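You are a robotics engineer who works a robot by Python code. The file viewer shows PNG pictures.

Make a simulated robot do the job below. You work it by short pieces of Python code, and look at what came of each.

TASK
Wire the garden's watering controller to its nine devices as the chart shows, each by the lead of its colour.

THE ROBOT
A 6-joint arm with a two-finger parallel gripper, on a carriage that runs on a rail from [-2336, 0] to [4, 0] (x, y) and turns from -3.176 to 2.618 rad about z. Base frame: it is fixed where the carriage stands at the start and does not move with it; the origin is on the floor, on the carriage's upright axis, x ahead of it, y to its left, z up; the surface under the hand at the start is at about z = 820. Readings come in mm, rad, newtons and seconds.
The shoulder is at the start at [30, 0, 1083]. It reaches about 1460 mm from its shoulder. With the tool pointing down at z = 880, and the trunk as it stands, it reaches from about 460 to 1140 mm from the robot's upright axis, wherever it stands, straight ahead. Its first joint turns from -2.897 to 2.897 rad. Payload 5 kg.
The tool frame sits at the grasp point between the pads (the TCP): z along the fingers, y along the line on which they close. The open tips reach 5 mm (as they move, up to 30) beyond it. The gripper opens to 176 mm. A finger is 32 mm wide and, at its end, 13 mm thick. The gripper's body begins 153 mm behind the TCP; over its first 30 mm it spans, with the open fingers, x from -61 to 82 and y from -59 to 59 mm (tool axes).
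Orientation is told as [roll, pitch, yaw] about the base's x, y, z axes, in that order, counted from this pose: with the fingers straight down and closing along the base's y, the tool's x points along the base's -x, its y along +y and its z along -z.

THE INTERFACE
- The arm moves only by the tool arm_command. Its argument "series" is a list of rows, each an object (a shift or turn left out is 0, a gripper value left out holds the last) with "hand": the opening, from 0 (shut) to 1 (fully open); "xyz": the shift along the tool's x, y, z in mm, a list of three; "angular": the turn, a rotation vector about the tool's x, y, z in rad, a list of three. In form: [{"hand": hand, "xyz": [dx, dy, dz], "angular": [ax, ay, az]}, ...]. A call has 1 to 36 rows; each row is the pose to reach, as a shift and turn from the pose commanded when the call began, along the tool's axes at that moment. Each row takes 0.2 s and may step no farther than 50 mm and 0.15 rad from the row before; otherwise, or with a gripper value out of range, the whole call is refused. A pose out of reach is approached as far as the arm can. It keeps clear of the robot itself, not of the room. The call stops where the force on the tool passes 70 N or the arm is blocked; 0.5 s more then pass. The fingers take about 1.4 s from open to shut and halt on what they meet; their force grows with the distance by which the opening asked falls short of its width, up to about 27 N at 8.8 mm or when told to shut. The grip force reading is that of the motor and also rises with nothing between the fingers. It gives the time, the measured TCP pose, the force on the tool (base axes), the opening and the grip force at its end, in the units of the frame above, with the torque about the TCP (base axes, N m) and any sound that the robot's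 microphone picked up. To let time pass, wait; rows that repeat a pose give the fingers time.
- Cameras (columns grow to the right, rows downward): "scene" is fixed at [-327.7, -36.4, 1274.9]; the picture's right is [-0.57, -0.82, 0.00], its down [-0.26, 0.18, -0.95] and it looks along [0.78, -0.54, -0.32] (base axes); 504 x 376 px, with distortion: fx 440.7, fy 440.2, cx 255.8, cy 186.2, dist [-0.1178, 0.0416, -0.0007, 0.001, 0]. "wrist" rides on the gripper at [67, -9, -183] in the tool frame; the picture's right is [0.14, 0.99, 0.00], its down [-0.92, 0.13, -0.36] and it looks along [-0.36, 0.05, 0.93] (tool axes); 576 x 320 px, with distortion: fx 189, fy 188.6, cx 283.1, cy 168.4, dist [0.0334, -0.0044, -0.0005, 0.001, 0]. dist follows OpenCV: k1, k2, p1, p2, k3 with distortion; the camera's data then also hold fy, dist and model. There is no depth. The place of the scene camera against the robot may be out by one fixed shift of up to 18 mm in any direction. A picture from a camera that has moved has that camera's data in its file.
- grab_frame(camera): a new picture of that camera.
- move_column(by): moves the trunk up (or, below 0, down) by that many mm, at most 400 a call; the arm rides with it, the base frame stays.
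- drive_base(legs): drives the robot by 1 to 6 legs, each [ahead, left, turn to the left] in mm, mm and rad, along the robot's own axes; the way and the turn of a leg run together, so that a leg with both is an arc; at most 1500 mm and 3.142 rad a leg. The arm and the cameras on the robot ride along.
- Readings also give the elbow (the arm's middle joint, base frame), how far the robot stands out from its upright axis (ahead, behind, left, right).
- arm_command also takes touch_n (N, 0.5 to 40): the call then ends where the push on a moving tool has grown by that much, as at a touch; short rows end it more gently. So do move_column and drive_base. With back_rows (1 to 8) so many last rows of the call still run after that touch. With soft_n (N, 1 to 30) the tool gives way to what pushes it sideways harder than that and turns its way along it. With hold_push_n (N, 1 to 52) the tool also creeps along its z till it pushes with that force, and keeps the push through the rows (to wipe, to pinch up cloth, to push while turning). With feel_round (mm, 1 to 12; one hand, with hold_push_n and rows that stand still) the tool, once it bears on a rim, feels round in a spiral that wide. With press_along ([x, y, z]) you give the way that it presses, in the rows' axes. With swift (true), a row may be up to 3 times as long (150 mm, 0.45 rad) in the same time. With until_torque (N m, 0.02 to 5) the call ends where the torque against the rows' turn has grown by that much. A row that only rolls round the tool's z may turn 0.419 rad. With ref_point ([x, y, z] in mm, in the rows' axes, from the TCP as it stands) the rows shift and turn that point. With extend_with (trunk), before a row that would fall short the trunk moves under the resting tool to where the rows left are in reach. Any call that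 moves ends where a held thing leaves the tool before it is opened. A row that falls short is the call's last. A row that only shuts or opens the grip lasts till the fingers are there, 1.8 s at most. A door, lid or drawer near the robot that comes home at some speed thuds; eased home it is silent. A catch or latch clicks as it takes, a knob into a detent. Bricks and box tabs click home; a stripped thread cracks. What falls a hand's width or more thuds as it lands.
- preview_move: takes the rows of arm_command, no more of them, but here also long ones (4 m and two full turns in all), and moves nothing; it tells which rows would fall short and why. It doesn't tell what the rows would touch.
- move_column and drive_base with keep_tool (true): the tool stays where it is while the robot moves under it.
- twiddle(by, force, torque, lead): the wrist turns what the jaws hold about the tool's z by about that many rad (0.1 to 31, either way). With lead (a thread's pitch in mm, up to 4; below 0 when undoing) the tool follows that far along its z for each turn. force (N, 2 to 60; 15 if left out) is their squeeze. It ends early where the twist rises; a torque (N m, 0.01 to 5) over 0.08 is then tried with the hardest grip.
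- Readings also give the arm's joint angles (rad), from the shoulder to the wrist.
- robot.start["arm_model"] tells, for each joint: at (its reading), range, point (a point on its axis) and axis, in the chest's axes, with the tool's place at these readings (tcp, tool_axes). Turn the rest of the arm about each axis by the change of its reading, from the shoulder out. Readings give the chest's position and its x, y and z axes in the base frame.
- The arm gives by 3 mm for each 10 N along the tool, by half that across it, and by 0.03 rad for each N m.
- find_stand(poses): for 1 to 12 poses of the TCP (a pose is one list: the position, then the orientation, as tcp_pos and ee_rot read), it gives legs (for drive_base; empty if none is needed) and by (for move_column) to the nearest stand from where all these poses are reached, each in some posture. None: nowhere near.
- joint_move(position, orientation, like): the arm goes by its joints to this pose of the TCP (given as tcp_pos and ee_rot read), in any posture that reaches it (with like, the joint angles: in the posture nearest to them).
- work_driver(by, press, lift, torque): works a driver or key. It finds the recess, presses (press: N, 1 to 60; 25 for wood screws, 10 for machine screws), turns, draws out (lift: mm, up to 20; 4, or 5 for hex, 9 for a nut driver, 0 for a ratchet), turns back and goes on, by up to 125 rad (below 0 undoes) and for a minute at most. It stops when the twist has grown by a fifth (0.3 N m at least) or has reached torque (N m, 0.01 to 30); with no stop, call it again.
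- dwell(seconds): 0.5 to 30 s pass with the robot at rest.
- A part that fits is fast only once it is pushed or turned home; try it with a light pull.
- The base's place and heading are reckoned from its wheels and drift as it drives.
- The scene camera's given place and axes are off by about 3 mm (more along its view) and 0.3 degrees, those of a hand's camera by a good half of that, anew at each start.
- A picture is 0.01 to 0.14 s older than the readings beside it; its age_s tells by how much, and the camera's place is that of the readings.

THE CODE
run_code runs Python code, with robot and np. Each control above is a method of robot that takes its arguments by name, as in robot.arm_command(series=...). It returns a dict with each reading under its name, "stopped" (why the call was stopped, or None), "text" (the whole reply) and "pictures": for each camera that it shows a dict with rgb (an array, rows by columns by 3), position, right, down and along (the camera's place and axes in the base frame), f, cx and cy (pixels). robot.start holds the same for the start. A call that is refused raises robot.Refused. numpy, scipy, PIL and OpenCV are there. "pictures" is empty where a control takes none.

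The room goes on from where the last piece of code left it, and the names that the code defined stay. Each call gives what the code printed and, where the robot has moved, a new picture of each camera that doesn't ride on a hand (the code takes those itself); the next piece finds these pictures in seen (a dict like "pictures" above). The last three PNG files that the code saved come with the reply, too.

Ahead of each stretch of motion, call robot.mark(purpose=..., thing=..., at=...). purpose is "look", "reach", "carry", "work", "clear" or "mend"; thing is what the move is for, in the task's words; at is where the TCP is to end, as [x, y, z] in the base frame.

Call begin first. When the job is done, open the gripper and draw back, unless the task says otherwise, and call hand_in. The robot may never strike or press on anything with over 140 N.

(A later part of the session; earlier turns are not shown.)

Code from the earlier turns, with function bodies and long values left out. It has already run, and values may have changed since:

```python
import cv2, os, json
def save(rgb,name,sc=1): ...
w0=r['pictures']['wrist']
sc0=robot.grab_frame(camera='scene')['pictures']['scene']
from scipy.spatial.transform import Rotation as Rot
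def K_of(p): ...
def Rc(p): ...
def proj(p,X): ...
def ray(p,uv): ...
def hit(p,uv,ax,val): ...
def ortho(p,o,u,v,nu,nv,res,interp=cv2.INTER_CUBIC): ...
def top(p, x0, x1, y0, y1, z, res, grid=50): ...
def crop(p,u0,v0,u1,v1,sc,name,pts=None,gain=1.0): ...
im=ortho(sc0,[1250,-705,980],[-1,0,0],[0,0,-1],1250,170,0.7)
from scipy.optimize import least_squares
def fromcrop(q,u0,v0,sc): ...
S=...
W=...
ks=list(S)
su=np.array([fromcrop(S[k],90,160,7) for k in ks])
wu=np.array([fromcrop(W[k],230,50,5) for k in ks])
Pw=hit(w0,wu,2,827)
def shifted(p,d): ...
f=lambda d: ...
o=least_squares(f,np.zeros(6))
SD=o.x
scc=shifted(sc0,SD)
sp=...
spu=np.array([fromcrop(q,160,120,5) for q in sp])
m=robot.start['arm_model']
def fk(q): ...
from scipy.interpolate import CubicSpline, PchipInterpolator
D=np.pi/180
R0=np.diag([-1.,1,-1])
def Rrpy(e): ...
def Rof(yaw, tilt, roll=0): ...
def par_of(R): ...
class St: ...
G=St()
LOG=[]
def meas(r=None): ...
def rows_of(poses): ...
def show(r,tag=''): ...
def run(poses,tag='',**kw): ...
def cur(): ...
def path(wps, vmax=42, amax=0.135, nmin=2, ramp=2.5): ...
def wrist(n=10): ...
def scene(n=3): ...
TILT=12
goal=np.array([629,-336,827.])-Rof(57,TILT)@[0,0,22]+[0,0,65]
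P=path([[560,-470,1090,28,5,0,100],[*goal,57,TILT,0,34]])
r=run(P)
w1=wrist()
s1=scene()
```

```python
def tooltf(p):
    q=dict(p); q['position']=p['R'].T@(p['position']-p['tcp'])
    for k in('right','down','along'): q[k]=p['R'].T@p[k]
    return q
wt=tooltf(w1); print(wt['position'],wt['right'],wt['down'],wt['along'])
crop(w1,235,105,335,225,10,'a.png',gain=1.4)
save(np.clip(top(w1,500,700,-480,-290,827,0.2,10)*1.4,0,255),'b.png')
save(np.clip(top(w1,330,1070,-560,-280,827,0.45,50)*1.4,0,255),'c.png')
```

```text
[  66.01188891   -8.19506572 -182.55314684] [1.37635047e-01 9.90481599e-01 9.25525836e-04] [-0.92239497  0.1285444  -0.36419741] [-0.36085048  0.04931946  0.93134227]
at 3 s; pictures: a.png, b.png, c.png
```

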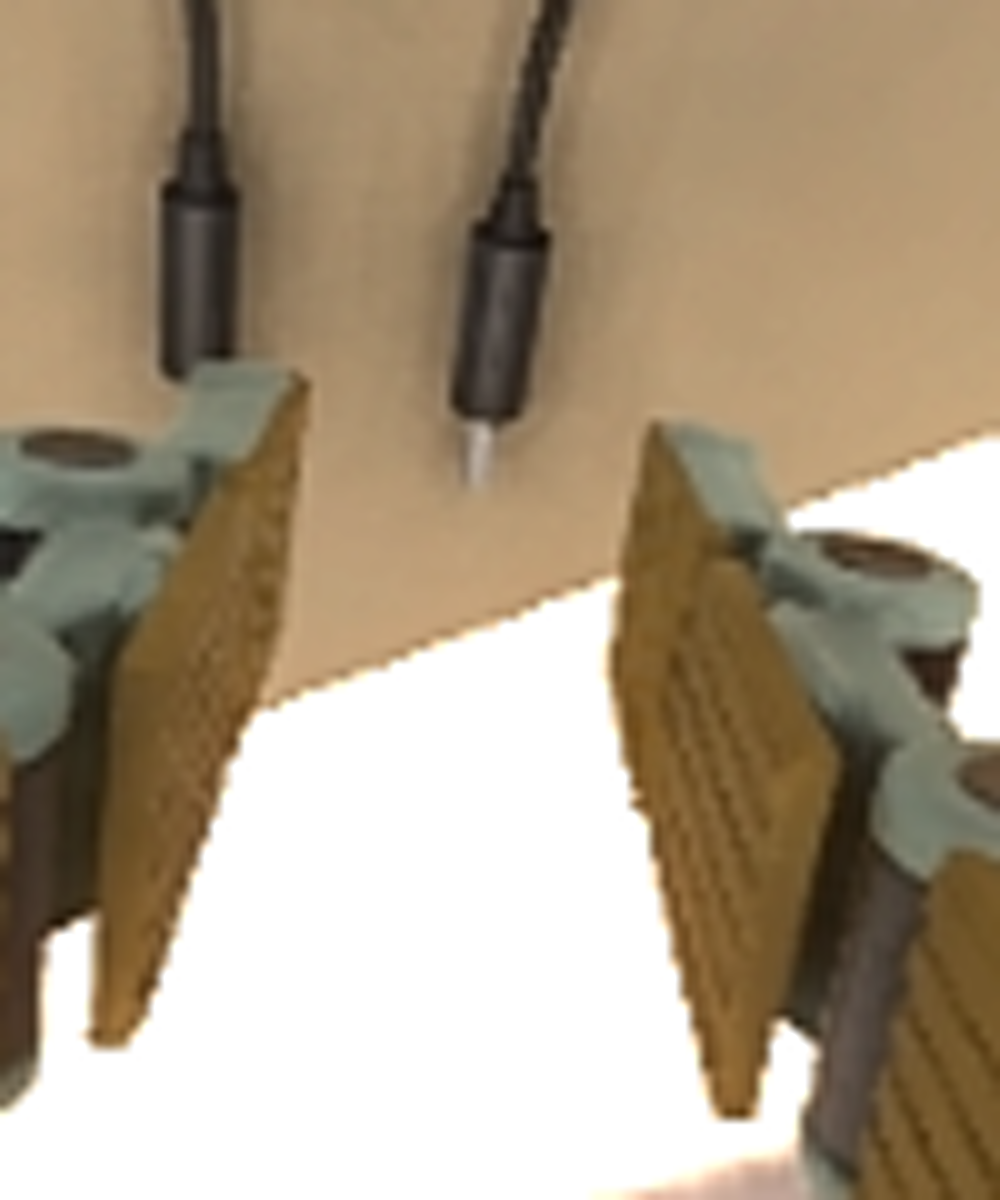

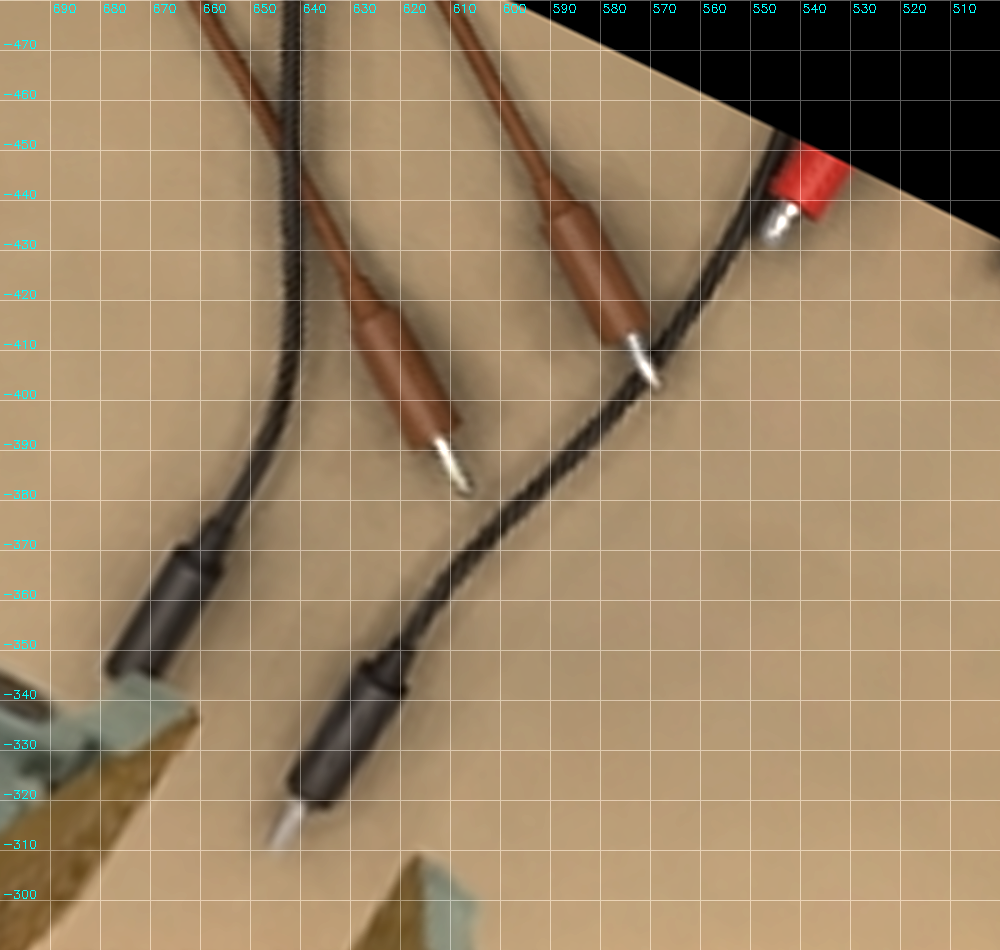

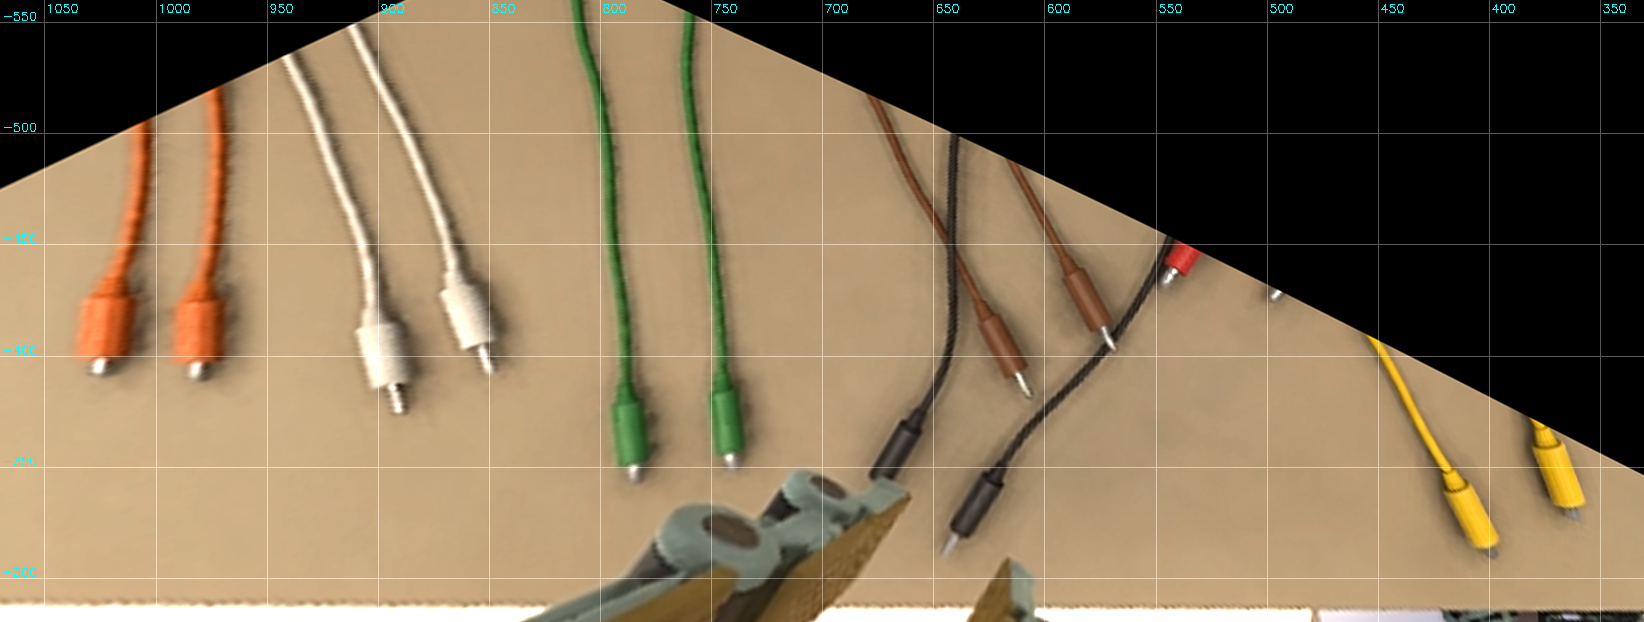

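```python
w0['tcp'],w0['R']=meas(robot.start); w0['gap']=176.1
for q,x in(((308,378),16),((280,640),-16),((655,425),16),((610,660),-16)):
    print(hit(wt,fromcrop(q,235,105,10),0,x).round(1))
# raw camera data spread
for i in range(3):
    p=robot.grab_frame(camera='wrist')['pictures']['wrist']; print(p['position'],p['along'],p['age_s'])
print(robot.grab_frame(camera='wrist')['text'])
# photometric comparison of the two views over heights
def gray(im):
    lab=cv2.cvtColor(im,cv2.COLOR_RGB2LAB).astype(np.float32); 
    return lab-cv2.GaussianBlur(lab,(0,0),15)
for z in(815,820,825,830):
    out=[]
    for (x,y) in((1000,-430),(880,-420),(765,-385),(600,-420),(660,-390),(400,-345)):
        a=gray(ortho(w1,[x+45,y-35,z],[-1,0,0],[0,1,0],90,70,.5)); a=cv2.GaussianBlur(a,(0,0),2)
        b=gray(ortho(w0,[x+60,y-50,z],[-1,0,0],[0,1,0],120,100,.5))
        c=cv2.matchTemplate(b,a,cv2.TM_CCOEFF_NORMED); j,i=np.unravel_index(c.argmax(),c.shape)
        out.append((-(i-30)*.5,(j-30)*.5,round(float(c.max()),2)))
    print(z,[tuple(float(v) for v in o) for o in out])
crop(w0,150,120,450,300,5,'a.png')
```

```text
[[ 16.  -20.6  16.6]]
[[-16.  -20.9  20.2]]
[[16.  17.1 16.6]]
[[-16.   18.1  27.3]]
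[ 577.5 -430.9 1080.2] [ 0.2586  0.4835 -0.8363] 0.023
[ 577.5 -430.9 1080.2] [ 0.2586  0.4835 -0.8363] 0.023
[ 577.5 -430.9 1080.2] [ 0.2586  0.4835 -0.8363] 0.023
taken
815 [(-4.0, -2.5, 0.74), (-4.5, -2.0, 0.8), (0.5, -2.5, 0.81), (2.0, -3.5, 0.85), (1.5, -3.5, 0.9), (5.5, -5.5, 0.67)]
820 [(-1.5, -4.5, 0.72), (-3.0, -3.5, 0.82), (0.5, -3.5, 0.81), (0.5, -5.0, 0.87), (0.5, -5.0, 0.9), (2.0, -6.0, 0.67)]
825 [(1.0, -6.5, 0.7), (-1.5, -5.0, 0.83), (1.0, -5.0, 0.82), (-0.5, -6.5, 0.87), (-0.5, -6.5, 0.9), (-1.0, -7.0, 0.66)]
830 [(4.0, -8.5, 0.69), (0.0, -6.5, 0.84), (1.5, -6.0, 0.82), (-2.0, -7.5, 0.84), (-1.5, -8.0, 0.9), (-4.5, -7.5, 0.66)]
at 3 s; pictures: a.png
```

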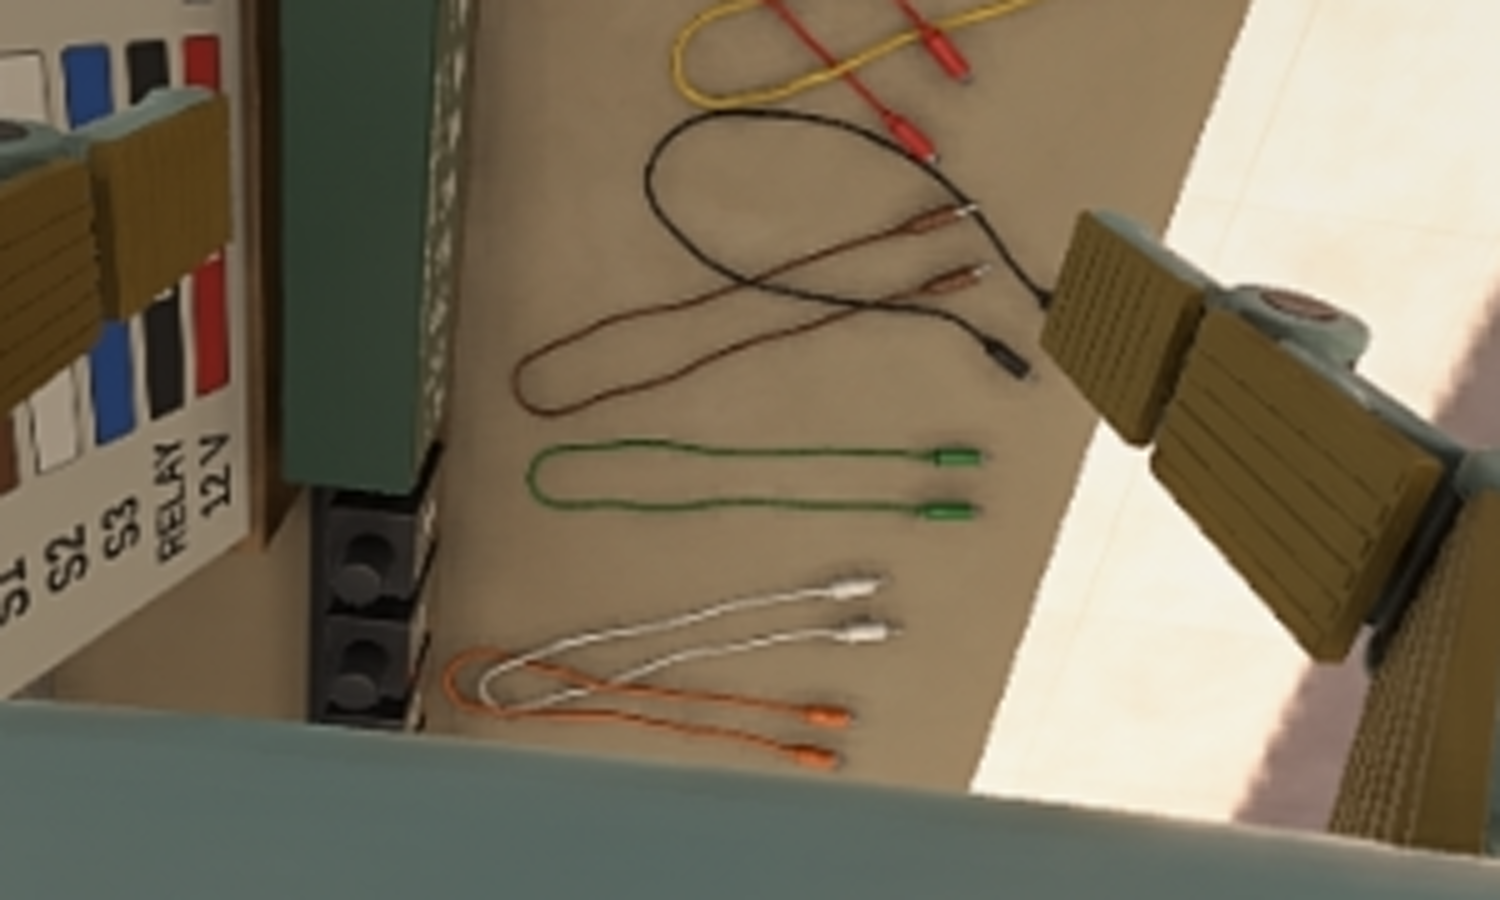

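```python
def orthn(M):
    u,_,v=np.linalg.svd(M); return u@v
CT=orthn((Rc(tooltf(w0))+Rc(tooltf(w1)))/2)  # rows: cam axes in tool frame
print(CT.round(4), Rc(tooltf(w0)).round(4), Rc(tooltf(w1)).round(4))
CP=np.array([67,-9,-183.])
for w,r in((w0,robot.start),(w1,LOG[0])):
    Rt=orthn(Rc(w)).T@CT
    print('from cam',(w['position']-Rt@CP).round(2),par_of(Rt).round(2),'read',w['tcp'],par_of(w['R']).round(2))
    T,_=fk(r['joint angles']); print('   fk',(T[:3,3]+r['chest position']).round(1),par_of(T[:3,:3]).round(2))
print(G.p,par_of(G.R))
a=crop(w0,160,125,220,195,12,None,gain=1.3); b=crop(w0,345,150,405,220,12,None,gain=1.3)
save(np.hstack([a,b]),'a.png')
```

```text
[[ 1.371e-01  9.906e-01  2.000e-04]
 [-9.227e-01  1.278e-01 -3.638e-01]
 [-3.603e-01  4.970e-02  9.315e-01]] [[ 1.366e-01  9.906e-01 -6.000e-04]
 [-9.229e-01  1.271e-01 -3.633e-01]
 [-3.598e-01  5.020e-02  9.316e-01]] [[ 1.376e-01  9.905e-01  9.000e-04]
 [-9.224e-01  1.285e-01 -3.642e-01]
 [-3.609e-01  4.930e-02  9.313e-01]]
from cam [ 476.59 -609.41 1183.65] [ 0.03 -0.03 -0.08] read [ 476.2 -609.8 1182.1] [ 0.06  0.   -0.11]
   fk [ 475.1 -608.9 1184.1] [-0.    0.02 -0.04]
from cam [ 626.93 -339.45  915.12] [56.89 12.01 -0.16] read [ 626.9 -340.8  915.3] [56.87 11.97 -0.11]
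   fk [ 626.  -339.1  916.8] [56.93 11.98 -0.15]
[ 626.5087899  -339.83612715  913.51924722] [57. 12.  0.]
at 3 s; pictures: a.png
```

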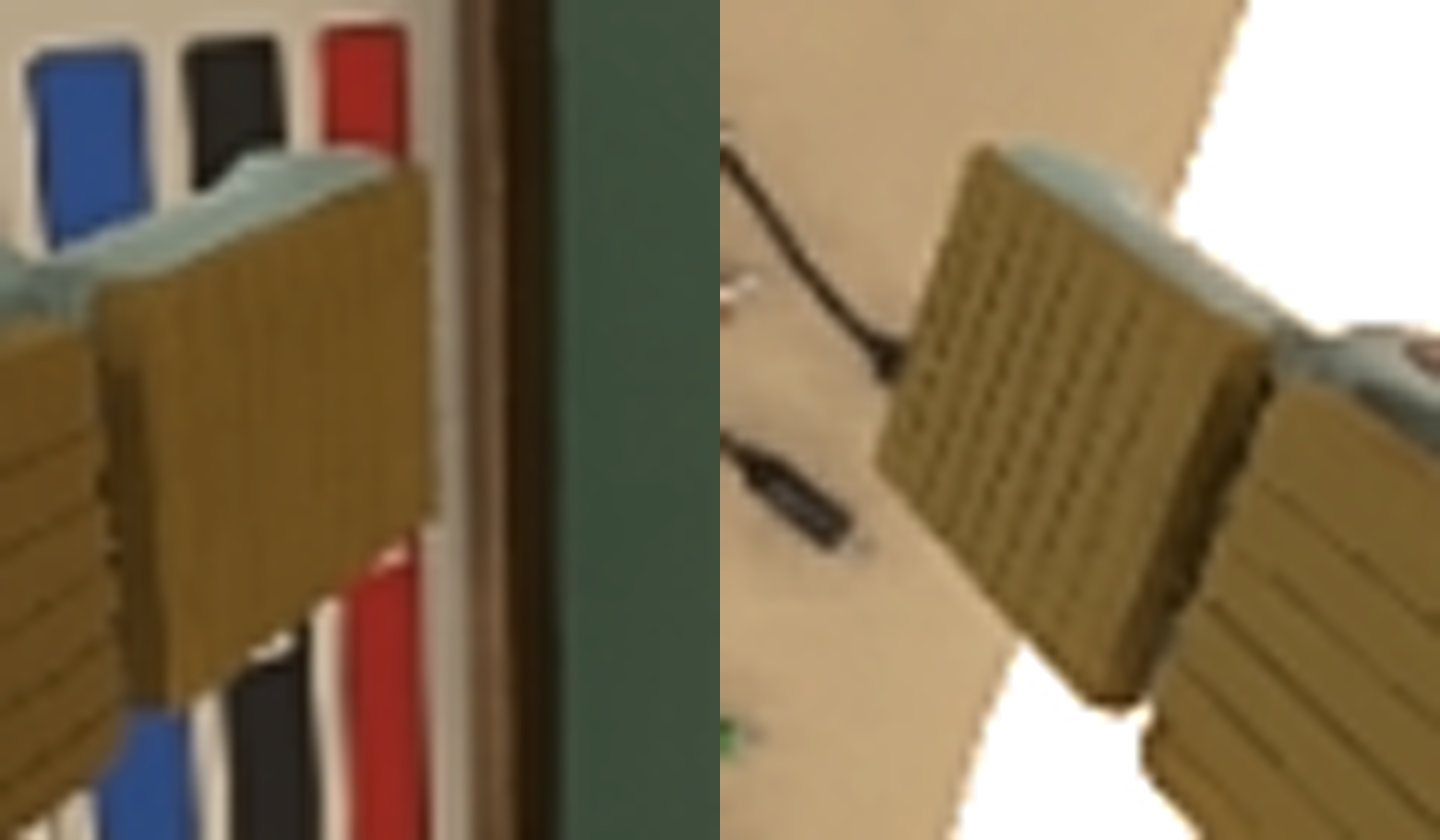

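```python
def tcp_from(p):
    Rt=orthn(orthn(Rc(p)).T@CT); return p['position']-Rt@CP,Rt
def meas(r=None): return tcp_from(robot.grab_frame(camera='wrist')['pictures']['wrist'])
for w in(w0,w1): w['tcp'],w['R']=tcp_from(w)
MNT=np.zeros(6)
def cal(w,mnt=None,tool=False):
    mnt=MNT if mnt is None else mnt
    q=dict(w); C=(Rot.from_rotvec(mnt[3:]).as_matrix()@CT.T); pos=CP+mnt[:3]
    if not tool: C=w['R']@C; pos=w['tcp']+w['R']@pos
    q['position']=pos; q['right'],q['down'],q['along']=C.T
    return q
def discc(w,u,v,r=14):
    sc=8; u0,v0=int(u-r),int(v-r)
    im=crop(w,u0,v0,u0+2*r,v0+2*r,sc,None).astype(float)
    d=im[...,0]-im[...,1]
    m_=(d>2).astype(np.uint8); n,lab,st,ce=cv2.connectedComponentsWithStats(m_)
    l=lab[int((v-v0)*sc),int((u-u0)*sc)]
    return fromcrop(ce[l],u0,v0,sc)
pairs=[]
for w,L,Rr in((w1,(726,451),(967,482)),(w1,(680,509),(1016,551)),(w0,(437,441),(1231,544)),(w0,(237,511),(1401,651))):
    a=discc(w,*fromcrop(L,0,0,3),r=22); b=discc(w,*fromcrop(Rr,0,0,3),r=22); print(a,fromcrop(L,0,0,3),b,fromcrop(Rr,0,0,3))
    pairs.append((w,a,b))
pad0=[fromcrop((428,170),160,125,12),fromcrop((432,520),160,125,12),fromcrop((265,148),345,150,12),fromcrop((156,462),345,150,12)]
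pad1=[fromcrop(q,235,105,10) for q in((308,378),(280,640),(655,425),(610,660))]
M=[]
for (x,y) in((1000,-430),(880,-420),(765,-385),(600,-420),(660,-390),(400,-345)):
    z=825
    a=gray(ortho(w1,[x+45,y-35,z],[-1,0,0],[0,1,0],90,70,.25)); a=cv2.GaussianBlur(a,(0,0),4)
    b=gray(ortho(w0,[x+60,y-50,z],[-1,0,0],[0,1,0],120,100,.25))
    c=cv2.matchTemplate(b,a,cv2.TM_CCOEFF_NORMED); j,i=np.unravel_index(c.argmax(),c.shape)
    M.append((proj(w1,[x,y,z])[0],proj(w0,[x-(i-60)*.25,y+(j-60)*.25,z])[0]))
def res(v):
    mnt=v[:6]; zt,h,z0,z1,hw=v[6:11]; o=[]
    for w,a,b in pairs:
        c=cal(w,mnt,True); A=hit(c,a,0,h)[0]
        o+=list((proj(c,A*[1,-1,1])[0]-b)/0.3)
    for w,pd,z in((w0,pad0,z0),(w1,pad1,z1)):
        g=w['gap']/2; c=cal(w,mnt,True)
        e=(proj(c,[[hw,-g,z],[-hw,-g,z],[hw,g,z],[-hw,g,z]])-np.array(pd))/0.7
        if w is w1: e[[1,3],1]*=0.2
        o+=list(e.ravel())
    for a,b in M:
        o+=list((proj(cal(w0,mnt),hit(cal(w1,mnt),a,2,zt))[0]-b)/0.3)
    return np.r_[o,mnt[:3]/1.5,mnt[3:]/0.004,(h-18)/3,(zt-825)/4]
o=least_squares(res,np.r_[np.zeros(6),825,18,5,17,16]); print(o.x.round(4)); print(o.fun.round(1))
print(np.sqrt(np.diag(np.linalg.inv(o.jac.T@o.jac))).round(4))
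```

```text
[235.65628022 143.46748278] [241.66666667 150.        ] [322.02673282 158.05568175] [322.         160.33333333]
[218.08789197 163.17417107] [226.33333333 169.33333333] [339.82266525 183.26968646] [338.33333333 183.33333333]
[141.19185494 136.42924037] [145.33333333 146.66666667] [409.23751066 179.73925885] [410. 181.]
[ 77.97968761 158.65816781] [ 78.66666667 170.        ] [467.73852033 205.9573501 ] [466.66666667 216.66666667]
[ 2.157400e+00  2.335600e+00 -2.276000e+00  5.000000e-04 -1.500000e-03
 -9.100000e-03  8.238788e+02  1.093170e+01  1.929800e+00  2.576970e+01
  1.574310e+01]
[ 14.4  -5.5   6.  -10.8   7.4 -17.4 -16.6  12.5  -1.   -1.   -0.4  -1.
  -1.4   0.8  -0.9   1.3  -0.2   0.1  -0.4  -0.2  -1.4   0.3  -1.6   0.5
   1.    1.3  -1.5   1.9  -0.3  -0.2   0.7  -0.1   0.9   0.3   1.6   0.9
   1.4   1.6  -1.5   0.1  -0.4  -2.3  -2.4  -0.3]
[4.9020e-01 3.0710e-01 1.3328e+00 9.0000e-04 1.3000e-03 7.0000e-04
 1.6691e+00 1.8566e+00 1.5391e+00 2.7687e+00 3.6510e-01]
at 3 s; pictures: none, as the robot has not moved
```

```python
def discc(w,u,v,r=20):
    sc=8; u0,v0=int(u-r),int(v-r)
    im=crop(w,u0,v0,u0+2*r,v0+2*r,sc,None); f=im.astype(float)
    cu,cv_=int((u-u0+.5)*sc),int((v-v0+.5)*sc)
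    g=f[...,1]; c0=np.median(g[cv_-6:cv_+6,cu-12:cu+12])
    ring=np.percentile(np.r_[g[cv_,cu-100:cu+100]],85)
    m_=((g<(c0+ring)/2)).astype(np.uint8); n,lab,st,ce=cv2.connectedComponentsWithStats(m_)
    l=lab[cv_,cu]; im[cv2.Canny((lab==l).astype(np.uint8)*255,50,100)>0]=(255,0,0)
    return fromcrop(ce[l],u0,v0,sc),im
pairs=[];ims=[]
for w,L,Rr in((w1,(726,451),(967,482)),(w1,(680,509),(1016,551)),(w0,(437,441),(1231,544)),(w0,(237,511),(1401,651))):
    a,ia=discc(w,*fromcrop(L,0,0,3)); b,ib=discc(w,*fromcrop(Rr,0,0,3)); print(a,fromcrop(L,0,0,3),b,fromcrop(Rr,0,0,3))
    pairs.append((w,a,b)); ims.append(np.vstack([ia,ib]))
save(np.hstack(ims),'a.png')
pairs=[(w,fromcrop(L,0,0,3),fromcrop(Rr,0,0,3)) for w,L,Rr in((w1,(727,451),(967,482)),(w1,(680,509),(1016,551)),(w0,(437,441),(1231,544)),(w0,(237,511),(1401,651)))]
o=least_squares(res,np.r_[np.zeros(6),825,18,5,17,16]); print(o.x.round(4)); print(o.fun.round(1))
print(np.sqrt(np.diag(np.linalg.inv(o.jac.T@o.jac))).round(4))
```

```text
[242.43999273 149.47390424] [241.66666667 150.        ] [316.8574361  158.83551154] [322.         160.33333333]
[225.79539711 169.10552798] [226.33333333 169.33333333] [337.80361567 183.40085213] [338.33333333 183.33333333]
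[146.84503782 145.87138106] [145.33333333 146.66666667] [405.3723683  189.49526871] [410. 181.]
[ 76.97349652 168.43173727] [ 78.66666667 170.        ] [466.96180915 217.74217295] [466.66666667 216.66666667]
[ 7.803000e-01  7.819000e-01 -6.282000e-01 -6.500000e-03  5.200000e-03
 -1.900000e-03  8.224016e+02  1.520330e+01  3.856500e+00  2.771300e+01
  1.573390e+01]
[ 1.6  1.  -1.   0.2  0.6 -0.2 -0.5  0.2 -0.4  0.   0.3  0.2 -0.6 -0.4
  0.3  0.3  0.3  0.4  0.4 -0.1 -0.8  0.2 -0.7  0.5  2.3 -1.  -1.   0.9
 -0.5 -0.5 -0.2  0.3  0.2  0.5  0.5 -0.6  0.5  0.5 -0.4 -1.6  1.3 -0.5
 -0.9 -0.6]
[4.9120e-01 3.1940e-01 1.3361e+00 9.0000e-04 1.3000e-03 7.0000e-04
 1.6679e+00 1.5174e+00 1.5403e+00 2.8024e+00 3.6430e-01]
at 3 s; pictures: a.png
```

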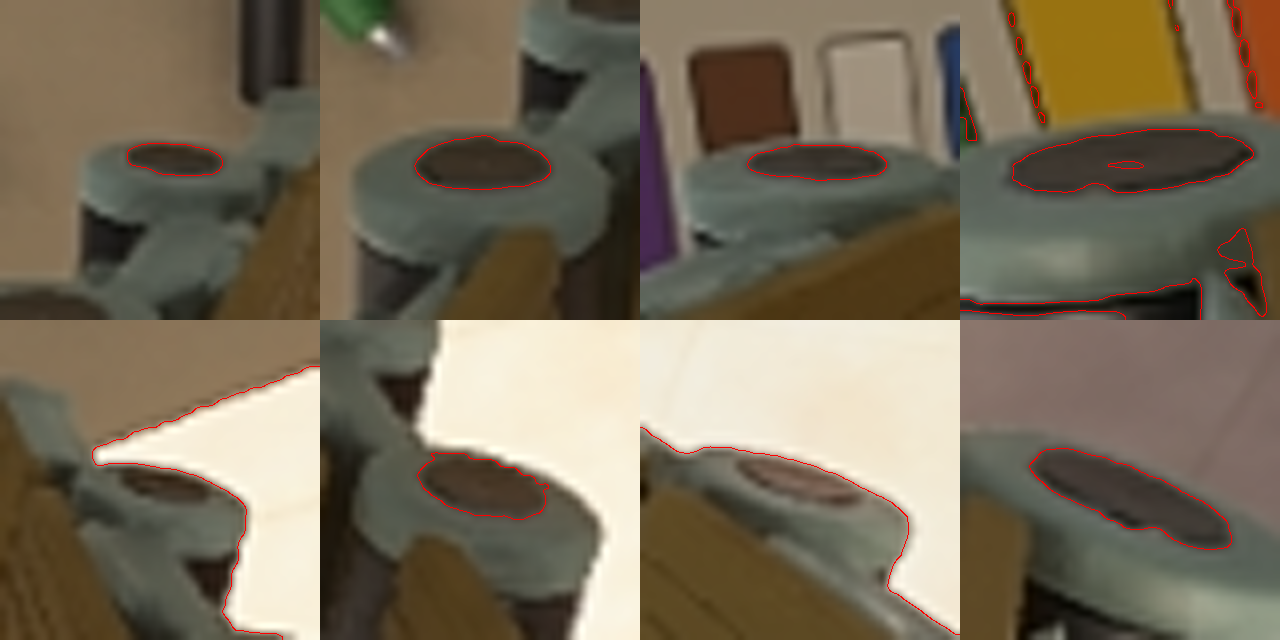

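```python
MNT=o.x[:6].copy()
from scipy.ndimage import map_coordinates
from scipy.optimize import minimize
def dirv(yaw,pit=0): return np.array([np.cos(yaw*D)*np.cos(pit*D),np.sin(yaw*D)*np.cos(pit*D),np.sin(pit*D)])
def cyl_contour(c,C,d,L,r,n=14):
    # silhouette sample points and outward helper points of a cylinder (centre C, axis d)
    v=c['position']-C; vp=v-(v@d)*d; dist=np.linalg.norm(vp); e1=vp/dist; e2=np.cross(d,e1)
    a=np.arccos(r/dist); P=[];N=[]
    for sgn in(1,-1):
        nrm=np.cos(a)*e1+sgn*np.sin(a)*e2
        for t in np.linspace(-.42,.42,n): P.append(C+d*t*L+r*nrm);N.append(nrm)
    for sgn in(1,-1):
        E=C+sgn*d*L/2; vis=(c['position']-E)@(sgn*d)>0
        for ph in np.r_[np.linspace(.55,1.25,4),-np.linspace(.55,1.25,4)]:
            P.append(E+r*((-1 if vis else 1)*np.cos(ph)*e1+np.sin(ph)*e2));N.append(sgn*d)
    return np.array(P),np.array(N)
def edge_score(c,img,P,N,dl=0.7):
    a=proj(c,P); b=proj(c,P+N*.5); n=b-a; n/=np.linalg.norm(n,axis=1,keepdims=True)+1e-9
    s=lambda q:np.stack([map_coordinates(img[k],[q[:,1],q[:,0]],order=3,prefilter=False,mode='nearest') for k in range(3)],1)
    return np.linalg.norm(s(a+n*dl)-s(a-n*dl),axis=1)
from scipy.ndimage import spline_filter
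def prep(c):
    lab=cv2.cvtColor(c['rgb'].astype(np.float32)/255,cv2.COLOR_RGB2LAB)
    return [spline_filter(lab[...,k].astype(float)) for k in range(3)]
ZP=826.;BL=28.;BR=5.7
def fitplug(w,x,y,yaw,free=False,z=None,rng=3,yr=8):
    c=cal(w); img=prep(c); z=ZP if z is None else z
    def f(v):
        L,r=(v[3],v[4]) if free else(BL,BR)
        P,N=cyl_contour(c,np.array([v[0],v[1],z]),dirv(v[2]),L,r)
        return -np.sqrt(edge_score(c,img,P,N)).mean()
    g=[(x+i,y+j,yaw+k,BL,BR) for i in np.arange(-rng,rng+.1,1.5) for j in np.arange(-rng,rng+.1,1.5) for k in np.arange(-yr,yr+1,8)]
    g=sorted(g,key=f)[:3]; n=5 if free else 3
    os_=[minimize(f,v[:n],method='Nelder-Mead',options=dict(initial_simplex=np.vstack([v[:n],np.array(v[:n])+np.diag([.8,.8,3,1,.4][:n])]),xatol=.02,fatol=1e-4)) for v in g]
    o=min(os_,key=lambda o:o.fun); return o.x,-o.fun
def plugview(w,v,z=None,sc=10,r=30):
    c=cal(w); z=ZP if z is None else z
    L,rr=(v[3],v[4]) if len(v)>3 else(BL,BR)
    C=np.array([v[0],v[1],z]); P,N=cyl_contour(c,C,dirv(v[2]),L,rr)
    u,vv=proj(c,C)[0]; u0=int(np.clip(u-r,0,576-2*r)); v0=int(np.clip(vv-r,0,320-2*r))
    im=crop(c,u0,v0,u0+2*r,v0+2*r,sc,None,gain=1.3)
    for q in proj(c,np.vstack([P,C+dirv(v[2])*(L/2+8)])): cv2.circle(im,(int(round((q[0]-u0+.5)*sc-.5)),int(round((q[1]-v0+.5)*sc-.5))),2,(0,255,255),-1)
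    return im
ims=[]
for k,g in dict(k2=(631,-335,56),n1=(619,-406,120),n2=(581,-427,120),g1=(787,-367,95),g2=(744,-371,95),y1=(407,-328,116)).items():
    v,s_=fitplug(w1,*g,free=True); print(k,v.round(2),round(s_,2)); ims.append(plugview(w1,v,sc=8))
save(np.vstack([np.hstack(ims[:3]),np.hstack(ims[3:])]),'a.png')
```

```text
k2 [ 627.36 -333.27   57.49   27.43    5.53] 4.46
n1 [ 615.93 -404.9   118.51   27.47    5.7 ] 3.16
n2 [ 577.88 -425.85  118.49   27.53    5.73] 3.03
g1 [ 785.   -364.35   91.5    26.87    3.89] 3.54
g2 [ 740.93 -370.11   96.38   27.29    4.52] 3.53
y1 [ 403.28 -329.39  117.91   27.64    5.8 ] 4.17
at 3 s; pictures: a.png
```

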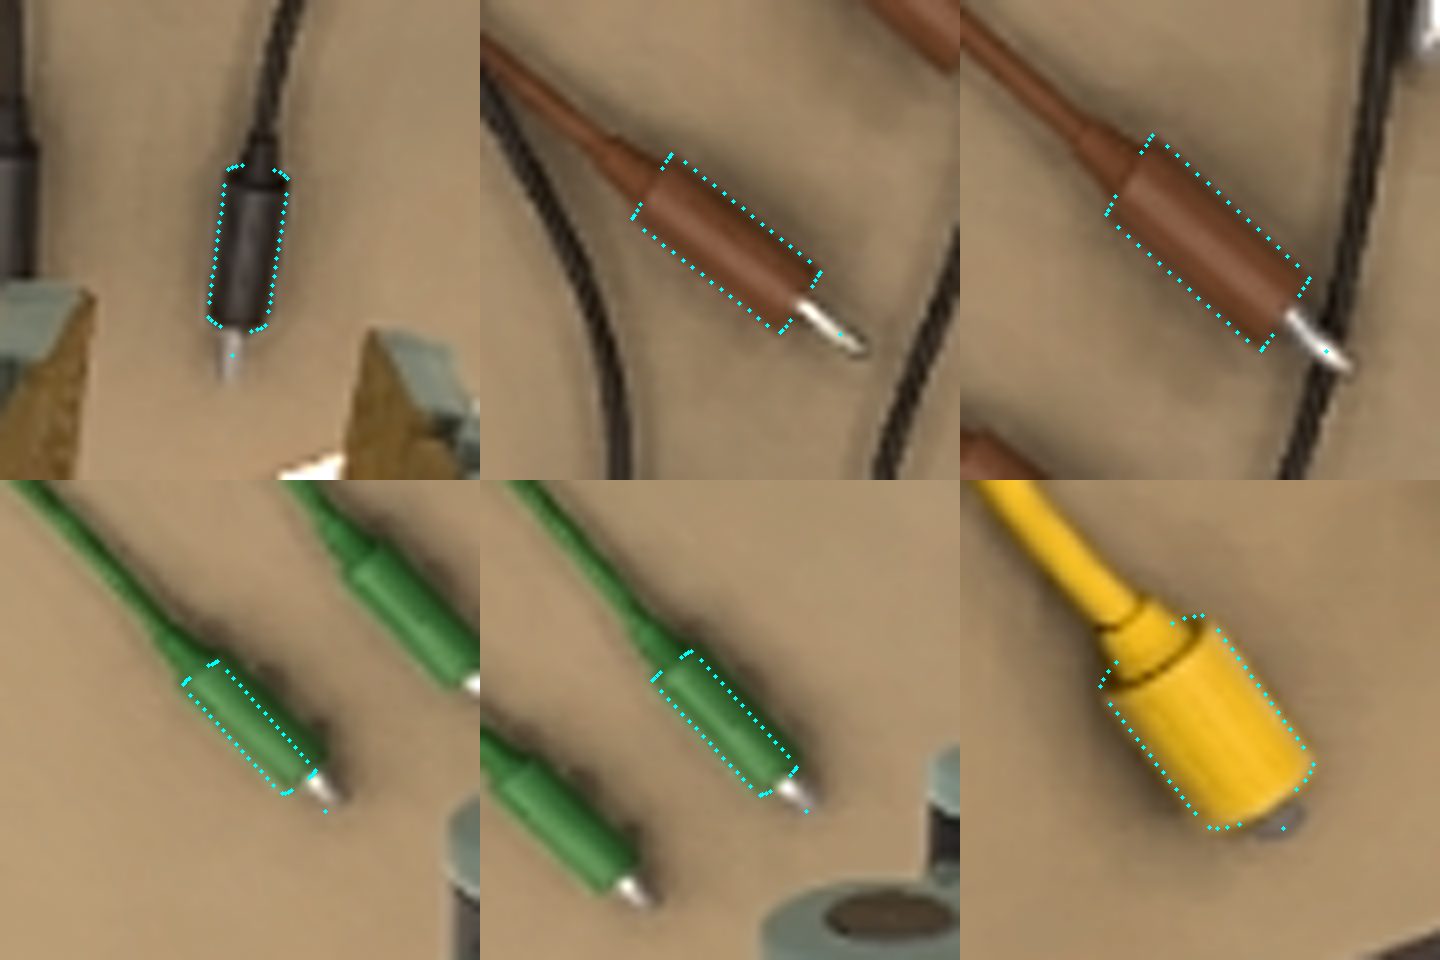

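```python
BL=27.5;BR=5.6;ZP=825.6
TIP=29.; TILT=5; BACK=6.7
def tcp_for_tip(T,R): return np.asarray(T,float)-R@[0,0,TIP]
G.p,_=meas(); print(G.p)
v,s_=fitplug(w1,627.4,-333.3,57.5); print(v,s_)
Rg=Rof(v[2],TILT); T=np.r_[v[:2],0]-BACK*dirv(v[2]); 
g1=tcp_for_tip(T+[0,0,828],Rg)
robot.mark(purpose='reach',thing='black lead, first plug',at=list(g1-[0,0,6]))
P=path([[*(g1+[0,0,22]),v[2],TILT,0,22],[*g1,v[2],TILT,0,22]],vmax=22)
r=run(P)
w2=wrist(); v2,s_=fitplug(w2,*v); print(v2,s_)
save(plugview(w2,v2,sc=10,r=45),'a.png')
print(meas()[0],G.p)
```

```text
[ 626.92986708 -339.44535872  915.11899919]
[ 627.44086973 -333.12556022   57.5783743 ] 4.454033515668331
 t 4.9 tcp [ 623.7201363  -341.89783393  855.12494323] ytr [57.4   5.08 -0.13] F [0.6, -0.6, -0.4] gap 22.8 gf 0.0 stop None | cmd-meas [-1.2  1.   1.8]
   >> joints allow a turn about the tool's z of: [4.712, -1.222]
[ 627.99069743 -334.20059419   57.52864211] 2.9440114571463027
[ 623.7201363  -341.89783393  855.12494323] [ 622.49357881 -340.91474337  856.88964624]
at 5 s; pictures: scene, a.png
```

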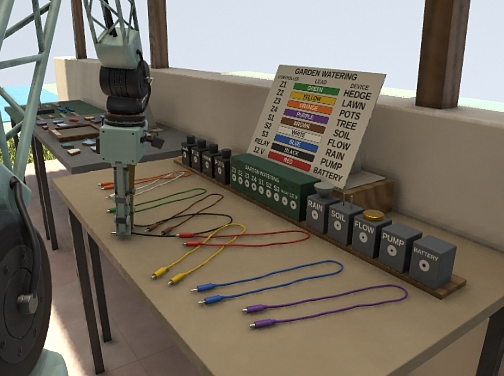

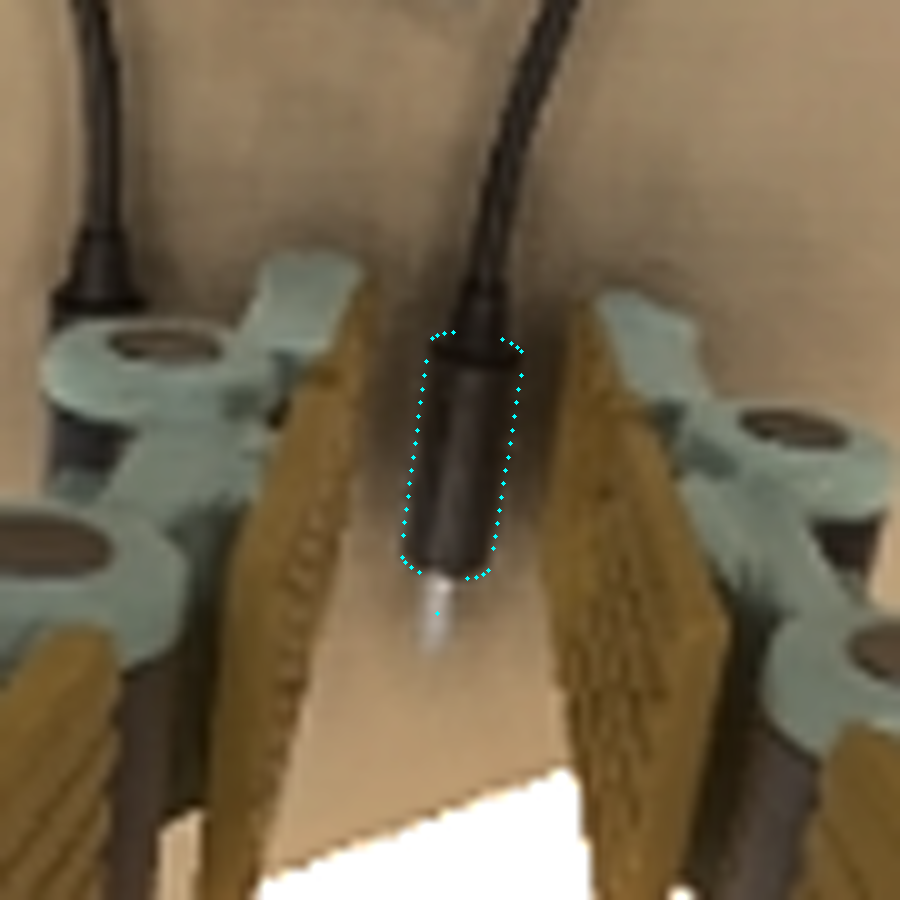

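```python
def show(r,tag=''):
    p,R=meas(r); T,_=fk(r['joint angles']); pf=T[:3,3]+r['chest position']
    print(tag,'t',r['clock'],'tcp',p.round(1),'ytr',par_of(R).round(1),'F',r['force'],'gap',r['finger_gap'],'gf',r['grasp_force'],'stop',r['stopped'],'| cam-cmd',(p-G.p).round(1),'read-cmd',(r['tcp_pos']-G.p).round(1),'fk-cmd',(pf-G.p).round(1))
    known=('clock','tcp_pos','ee_rot','force:','torque','finger_gap','grasp_force','joint angles','elbow','trunk travel','robot x','stands out','chest ','joints allow')
    for l in r['text'].split('\n'):
        if l.strip() and not l.startswith(known): print('   >>',l)
show(G.r)
cmd0=G.p.copy(); Rg=G.R.copy()
P=[(G.p+[0,0,-1.5*i],G.R,22) for i in range(1,8)]
r=run(P,touch_n=2.5)
print(r['text']); print(cmd0)
```

```text
t 4.9 tcp [ 623.7 -341.9  855.1] ytr [57.4  5.1 -0.1] F [0.6, -0.6, -0.4] gap 22.8 gf 0.0 stop None | cam-cmd [ 1.2 -1.  -1.8] read-cmd [ 0.4 -0.4 -0.3] fk-cmd [-0.5  1.5 -0.8]
 t 6.6 tcp [ 622.8 -340.8  851.1] ytr [57.4  5.1 -0.1] F [1.3, 0.6, -0.1] gap 22.8 gf 0.1 stop stopped in row 6: the force on the tool changed by as much as was asked; the commanded pose now lies on the row's line, as far along as the tool got | cam-cmd [0. 0. 0.] read-cmd [-1.1 -0.1 -1.8] fk-cmd [-1.4  1.6 -0.5]
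   >> stopped in row 6: the force on the tool changed by as much as was asked; the commanded pose now lies on the row's line, as far along as the tool got
clock: 6.6
tcp_pos: [621.7, -340.9, 849.3]
ee_rot: [-0.003, -0.09, 1.002]
force: [1.3, 0.6, -0.1]
torque: [0.01, 0.0, -0.03]
finger_gap: 22.8
grasp_force: 0.1
joint angles: [0.565, 0.639, 0.0, 2.021, 0.195, 0.487, -1.74]
elbow: [386.7, -224.3, 1579.0]
joints allow a turn about the tool's z of: [4.712, -1.222]
trunk travel left (down, up): [-50.0, 300.0]
robot x, y, heading: [-3.1, -0.2, -0.002]
stands out: [686.0, 2566.0, 340.0, 439.0]
chest position: [-0.9, 0.5, 1083.6]
chest axes: [[1.0, 0.0, 0.0], [0.0, 1.0, 0.0], [0.0, 0.0, 1.0]]
stopped in row 6: the force on the tool changed by as much as was asked; the commanded pose now lies on the row's line, as far along as the tool got
[ 622.49357881 -340.91474337  856.88964624]
at 7 s; pictures: scene
```

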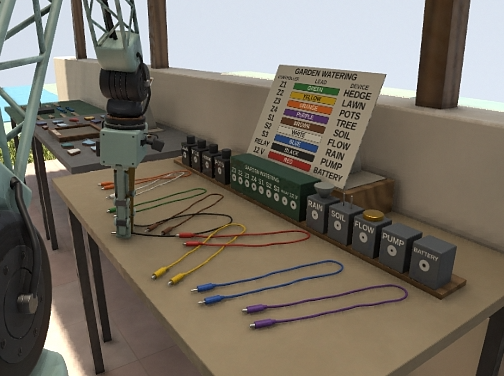

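```python
# the commanded pose is kept by a small filter, since each reading carries about 1 mm of noise
G.p=np.array([622.3,-340.9,850.3]); G.R=Rof(57.45,5.05,-0.1); G.C=np.diag([.3,.3,.5])
def give(F,R):
    f=R.T@np.asarray(F,float); return R@(f*[.15,.15,.3])
def kf(r):
    p,R=meas(); F=np.array(r['force'],float)
    big=np.linalg.norm(F)>2.5
    z=(p+np.array(r['tcp_pos']))/2-(give(F,R) if big else 0)
    Rn=np.eye(3)*(0.5+(0.05*np.linalg.norm(F))**2*big)
    K=G.C@np.linalg.inv(G.C+Rn); G.p=G.p+K@(z-G.p); G.C=(np.eye(3)-K)@G.C
    if not big:
        e=(Rot.from_matrix(R@G.R.T).as_rotvec()+Rot.from_matrix(Rrpy(r['ee_rot'])@G.R.T).as_rotvec())/2
        G.R=Rot.from_rotvec(e*0.2).as_matrix()@G.R
def run(poses,tag='',**kw):
    p0=G.p.copy()
    r=robot.arm_command(series=rows_of(poses),**kw)
    G.r=r; LOG.append(r); G.gap=poses[-1][2]
    if 'hold_push_n' in kw or 'soft_n' in kw:
        G.p,G.R=meas(); G.C=np.eye(3)*25
    elif r['stopped']:
        p,R=meas(); pts=np.array([p0]+[q[0] for q in poses])
        d=pts[-1]-pts[0]; L=np.linalg.norm(d)
        straight=L>0 and np.abs(np.cross(pts-p0,d/L)).max()<.3
        if straight and 'as far along' in r['stopped']:
            d/=L; G.p=p0+d*((p-p0)@d); G.C=G.C+25*np.outer(d,d)
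        else: G.p,G.R=p,R; G.C=np.eye(3)*25
    else:
        G.C=G.C+np.eye(3)*(0.002+0.02*np.linalg.norm(poses[-1][0]-p0)/300)
        G.p,G.R=poses[-1][0].copy(),poses[-1][1].copy()
    kf(r); show(r,tag); return r
def show(r,tag=''):
    p,R=meas(r)
    print(tag,'t',r['clock'],'cmd',G.p.round(1),par_of(G.R).round(1),'F',r['force'],'T',r['torque'],'gap',r['finger_gap'],'gf',r['grasp_force'],'| cam-cmd',(p-G.p).round(1),'read-cmd',(r['tcp_pos']-G.p).round(1),'dang',(par_of(R)-par_of(G.R)).round(1))
    known=('clock','tcp_pos','ee_rot','force:','torque','finger_gap','grasp_force','joint angles','elbow','trunk travel','robot x','stands out','chest ','joints allow')
    for l in r['text'].split('\n'):
        if l.strip() and not l.startswith(known): print('   >>',l)
def wrist(n=10):
    ps=[robot.grab_frame(camera='wrist')['pictures']['wrist'] for i in range(n+1)][1:]
    p=dict(ps[-1]); p['rgb']=np.mean([q['rgb'].astype(float) for q in ps],0).round().astype(np.uint8)
    p['tcp'],p['R']=G.p.copy(),G.R.copy(); p['gap']=G.r['finger_gap']; p['raw']=tcp_from(ps[-1])
    return p
p=G.p+[0,0,.7]
r=run([(p,G.R,22),(p,G.R,0)])
w3=wrist(); v3,s_=fitplug(w3,*v); print(v3,s_)
save(plugview(w3,v3,sc=10,r=45),'a.png')
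```

```text
t 7.4 cmd [ 622.3 -340.9  850.5] [57.4  5.1 -0.1] F [0.7, 0.1, 0.4] T [-0.02, 0.03, -0.01] gap 11.9 gf 26.8 | cam-cmd [0.5 0.1 0.4] read-cmd [-0.6 -0.  -1.3] dang [-0.   0.1 -0. ]
[ 627.6233318  -332.95464838   56.68462846] 3.5376182698738647
at 7 s; pictures: scene, a.png
```

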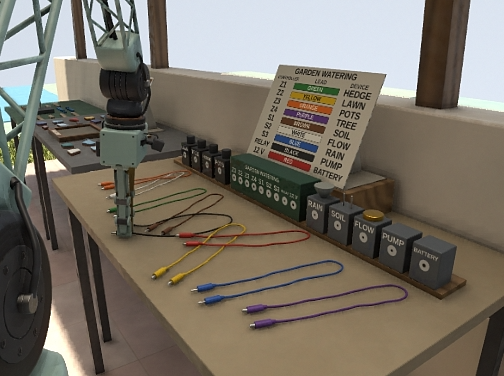

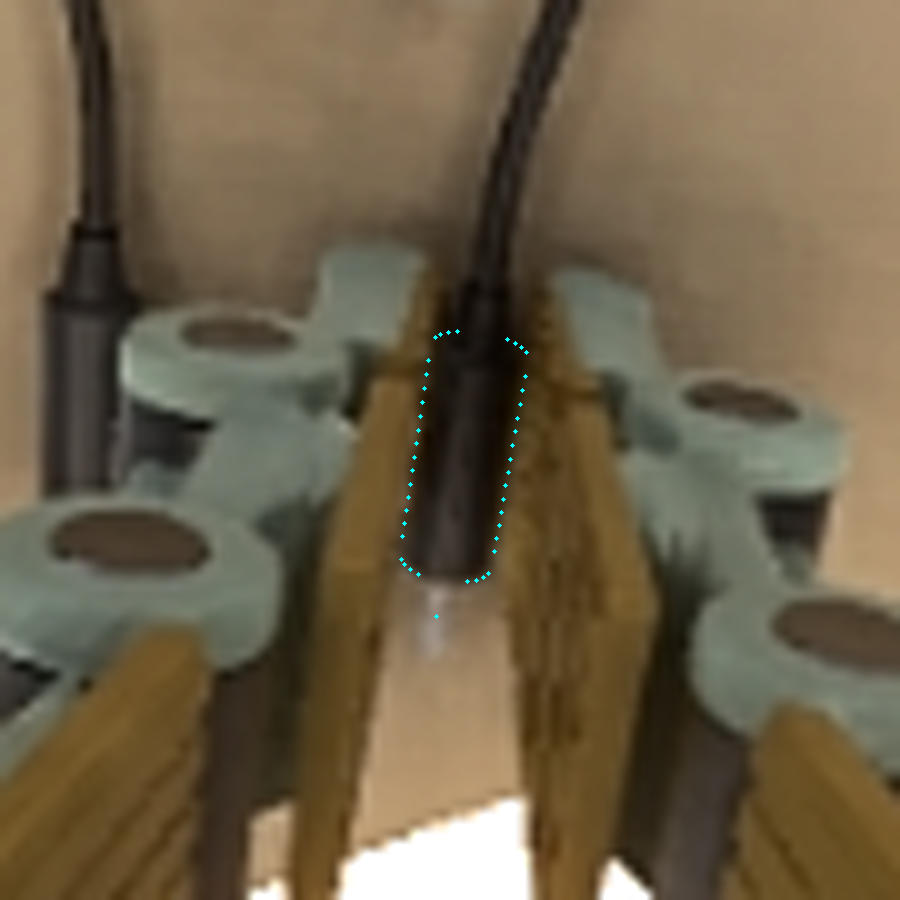

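```python
ZP=826.; BR=5.7
def set_held(v):
    G.hc=G.R.T@(np.array([v[0],v[1],ZP])-G.p); G.hd=G.R.T@dirv(v[2]); print('held centre',G.hc.round(2),'axis',G.hd.round(3))
set_held(v3)
def wp(C,yaw,tilt=None,roll=0,gap=0):
    tilt=TILT if tilt is None else tilt
    R=Rof(yaw,tilt,roll); return [*(np.asarray(C,float)-R@G.hc),yaw,tilt,roll,gap]
W=[wp([625,-338,875],50),wp([560,-460,935],-20),wp([483,-600,900],-90)]
P=path(W); print(len(P)); print(robot.preview_move(series=rows_of(P))['text'])
robot.mark(purpose='carry',thing='black lead, first plug to RELAY',at=W[-1][:3])
r=run(P)
w4=wrist(); save(w4['rgb'],'a.png',3)
s4=scene(); crop(s4,90,130,350,300,6,'b.png')
```

```text
held centre [-7.35 -0.18 25.3 ] axis [-0.996 -0.013  0.088]
22
every row is in reach
 t 12.2 cmd [ 483.4 -590.4  924.8] [-90.    5.   -0.1] F [0.2, 0.7, -0.6] T [0.03, 0.02, 0.0] gap 11.9 gf 26.7 | cam-cmd [0.  0.7 0.4] read-cmd [ 0.9 -0.5  0.6] dang [ 0.  -0.1 -0.3]
at 12 s; pictures: scene, a.png, b.png
```

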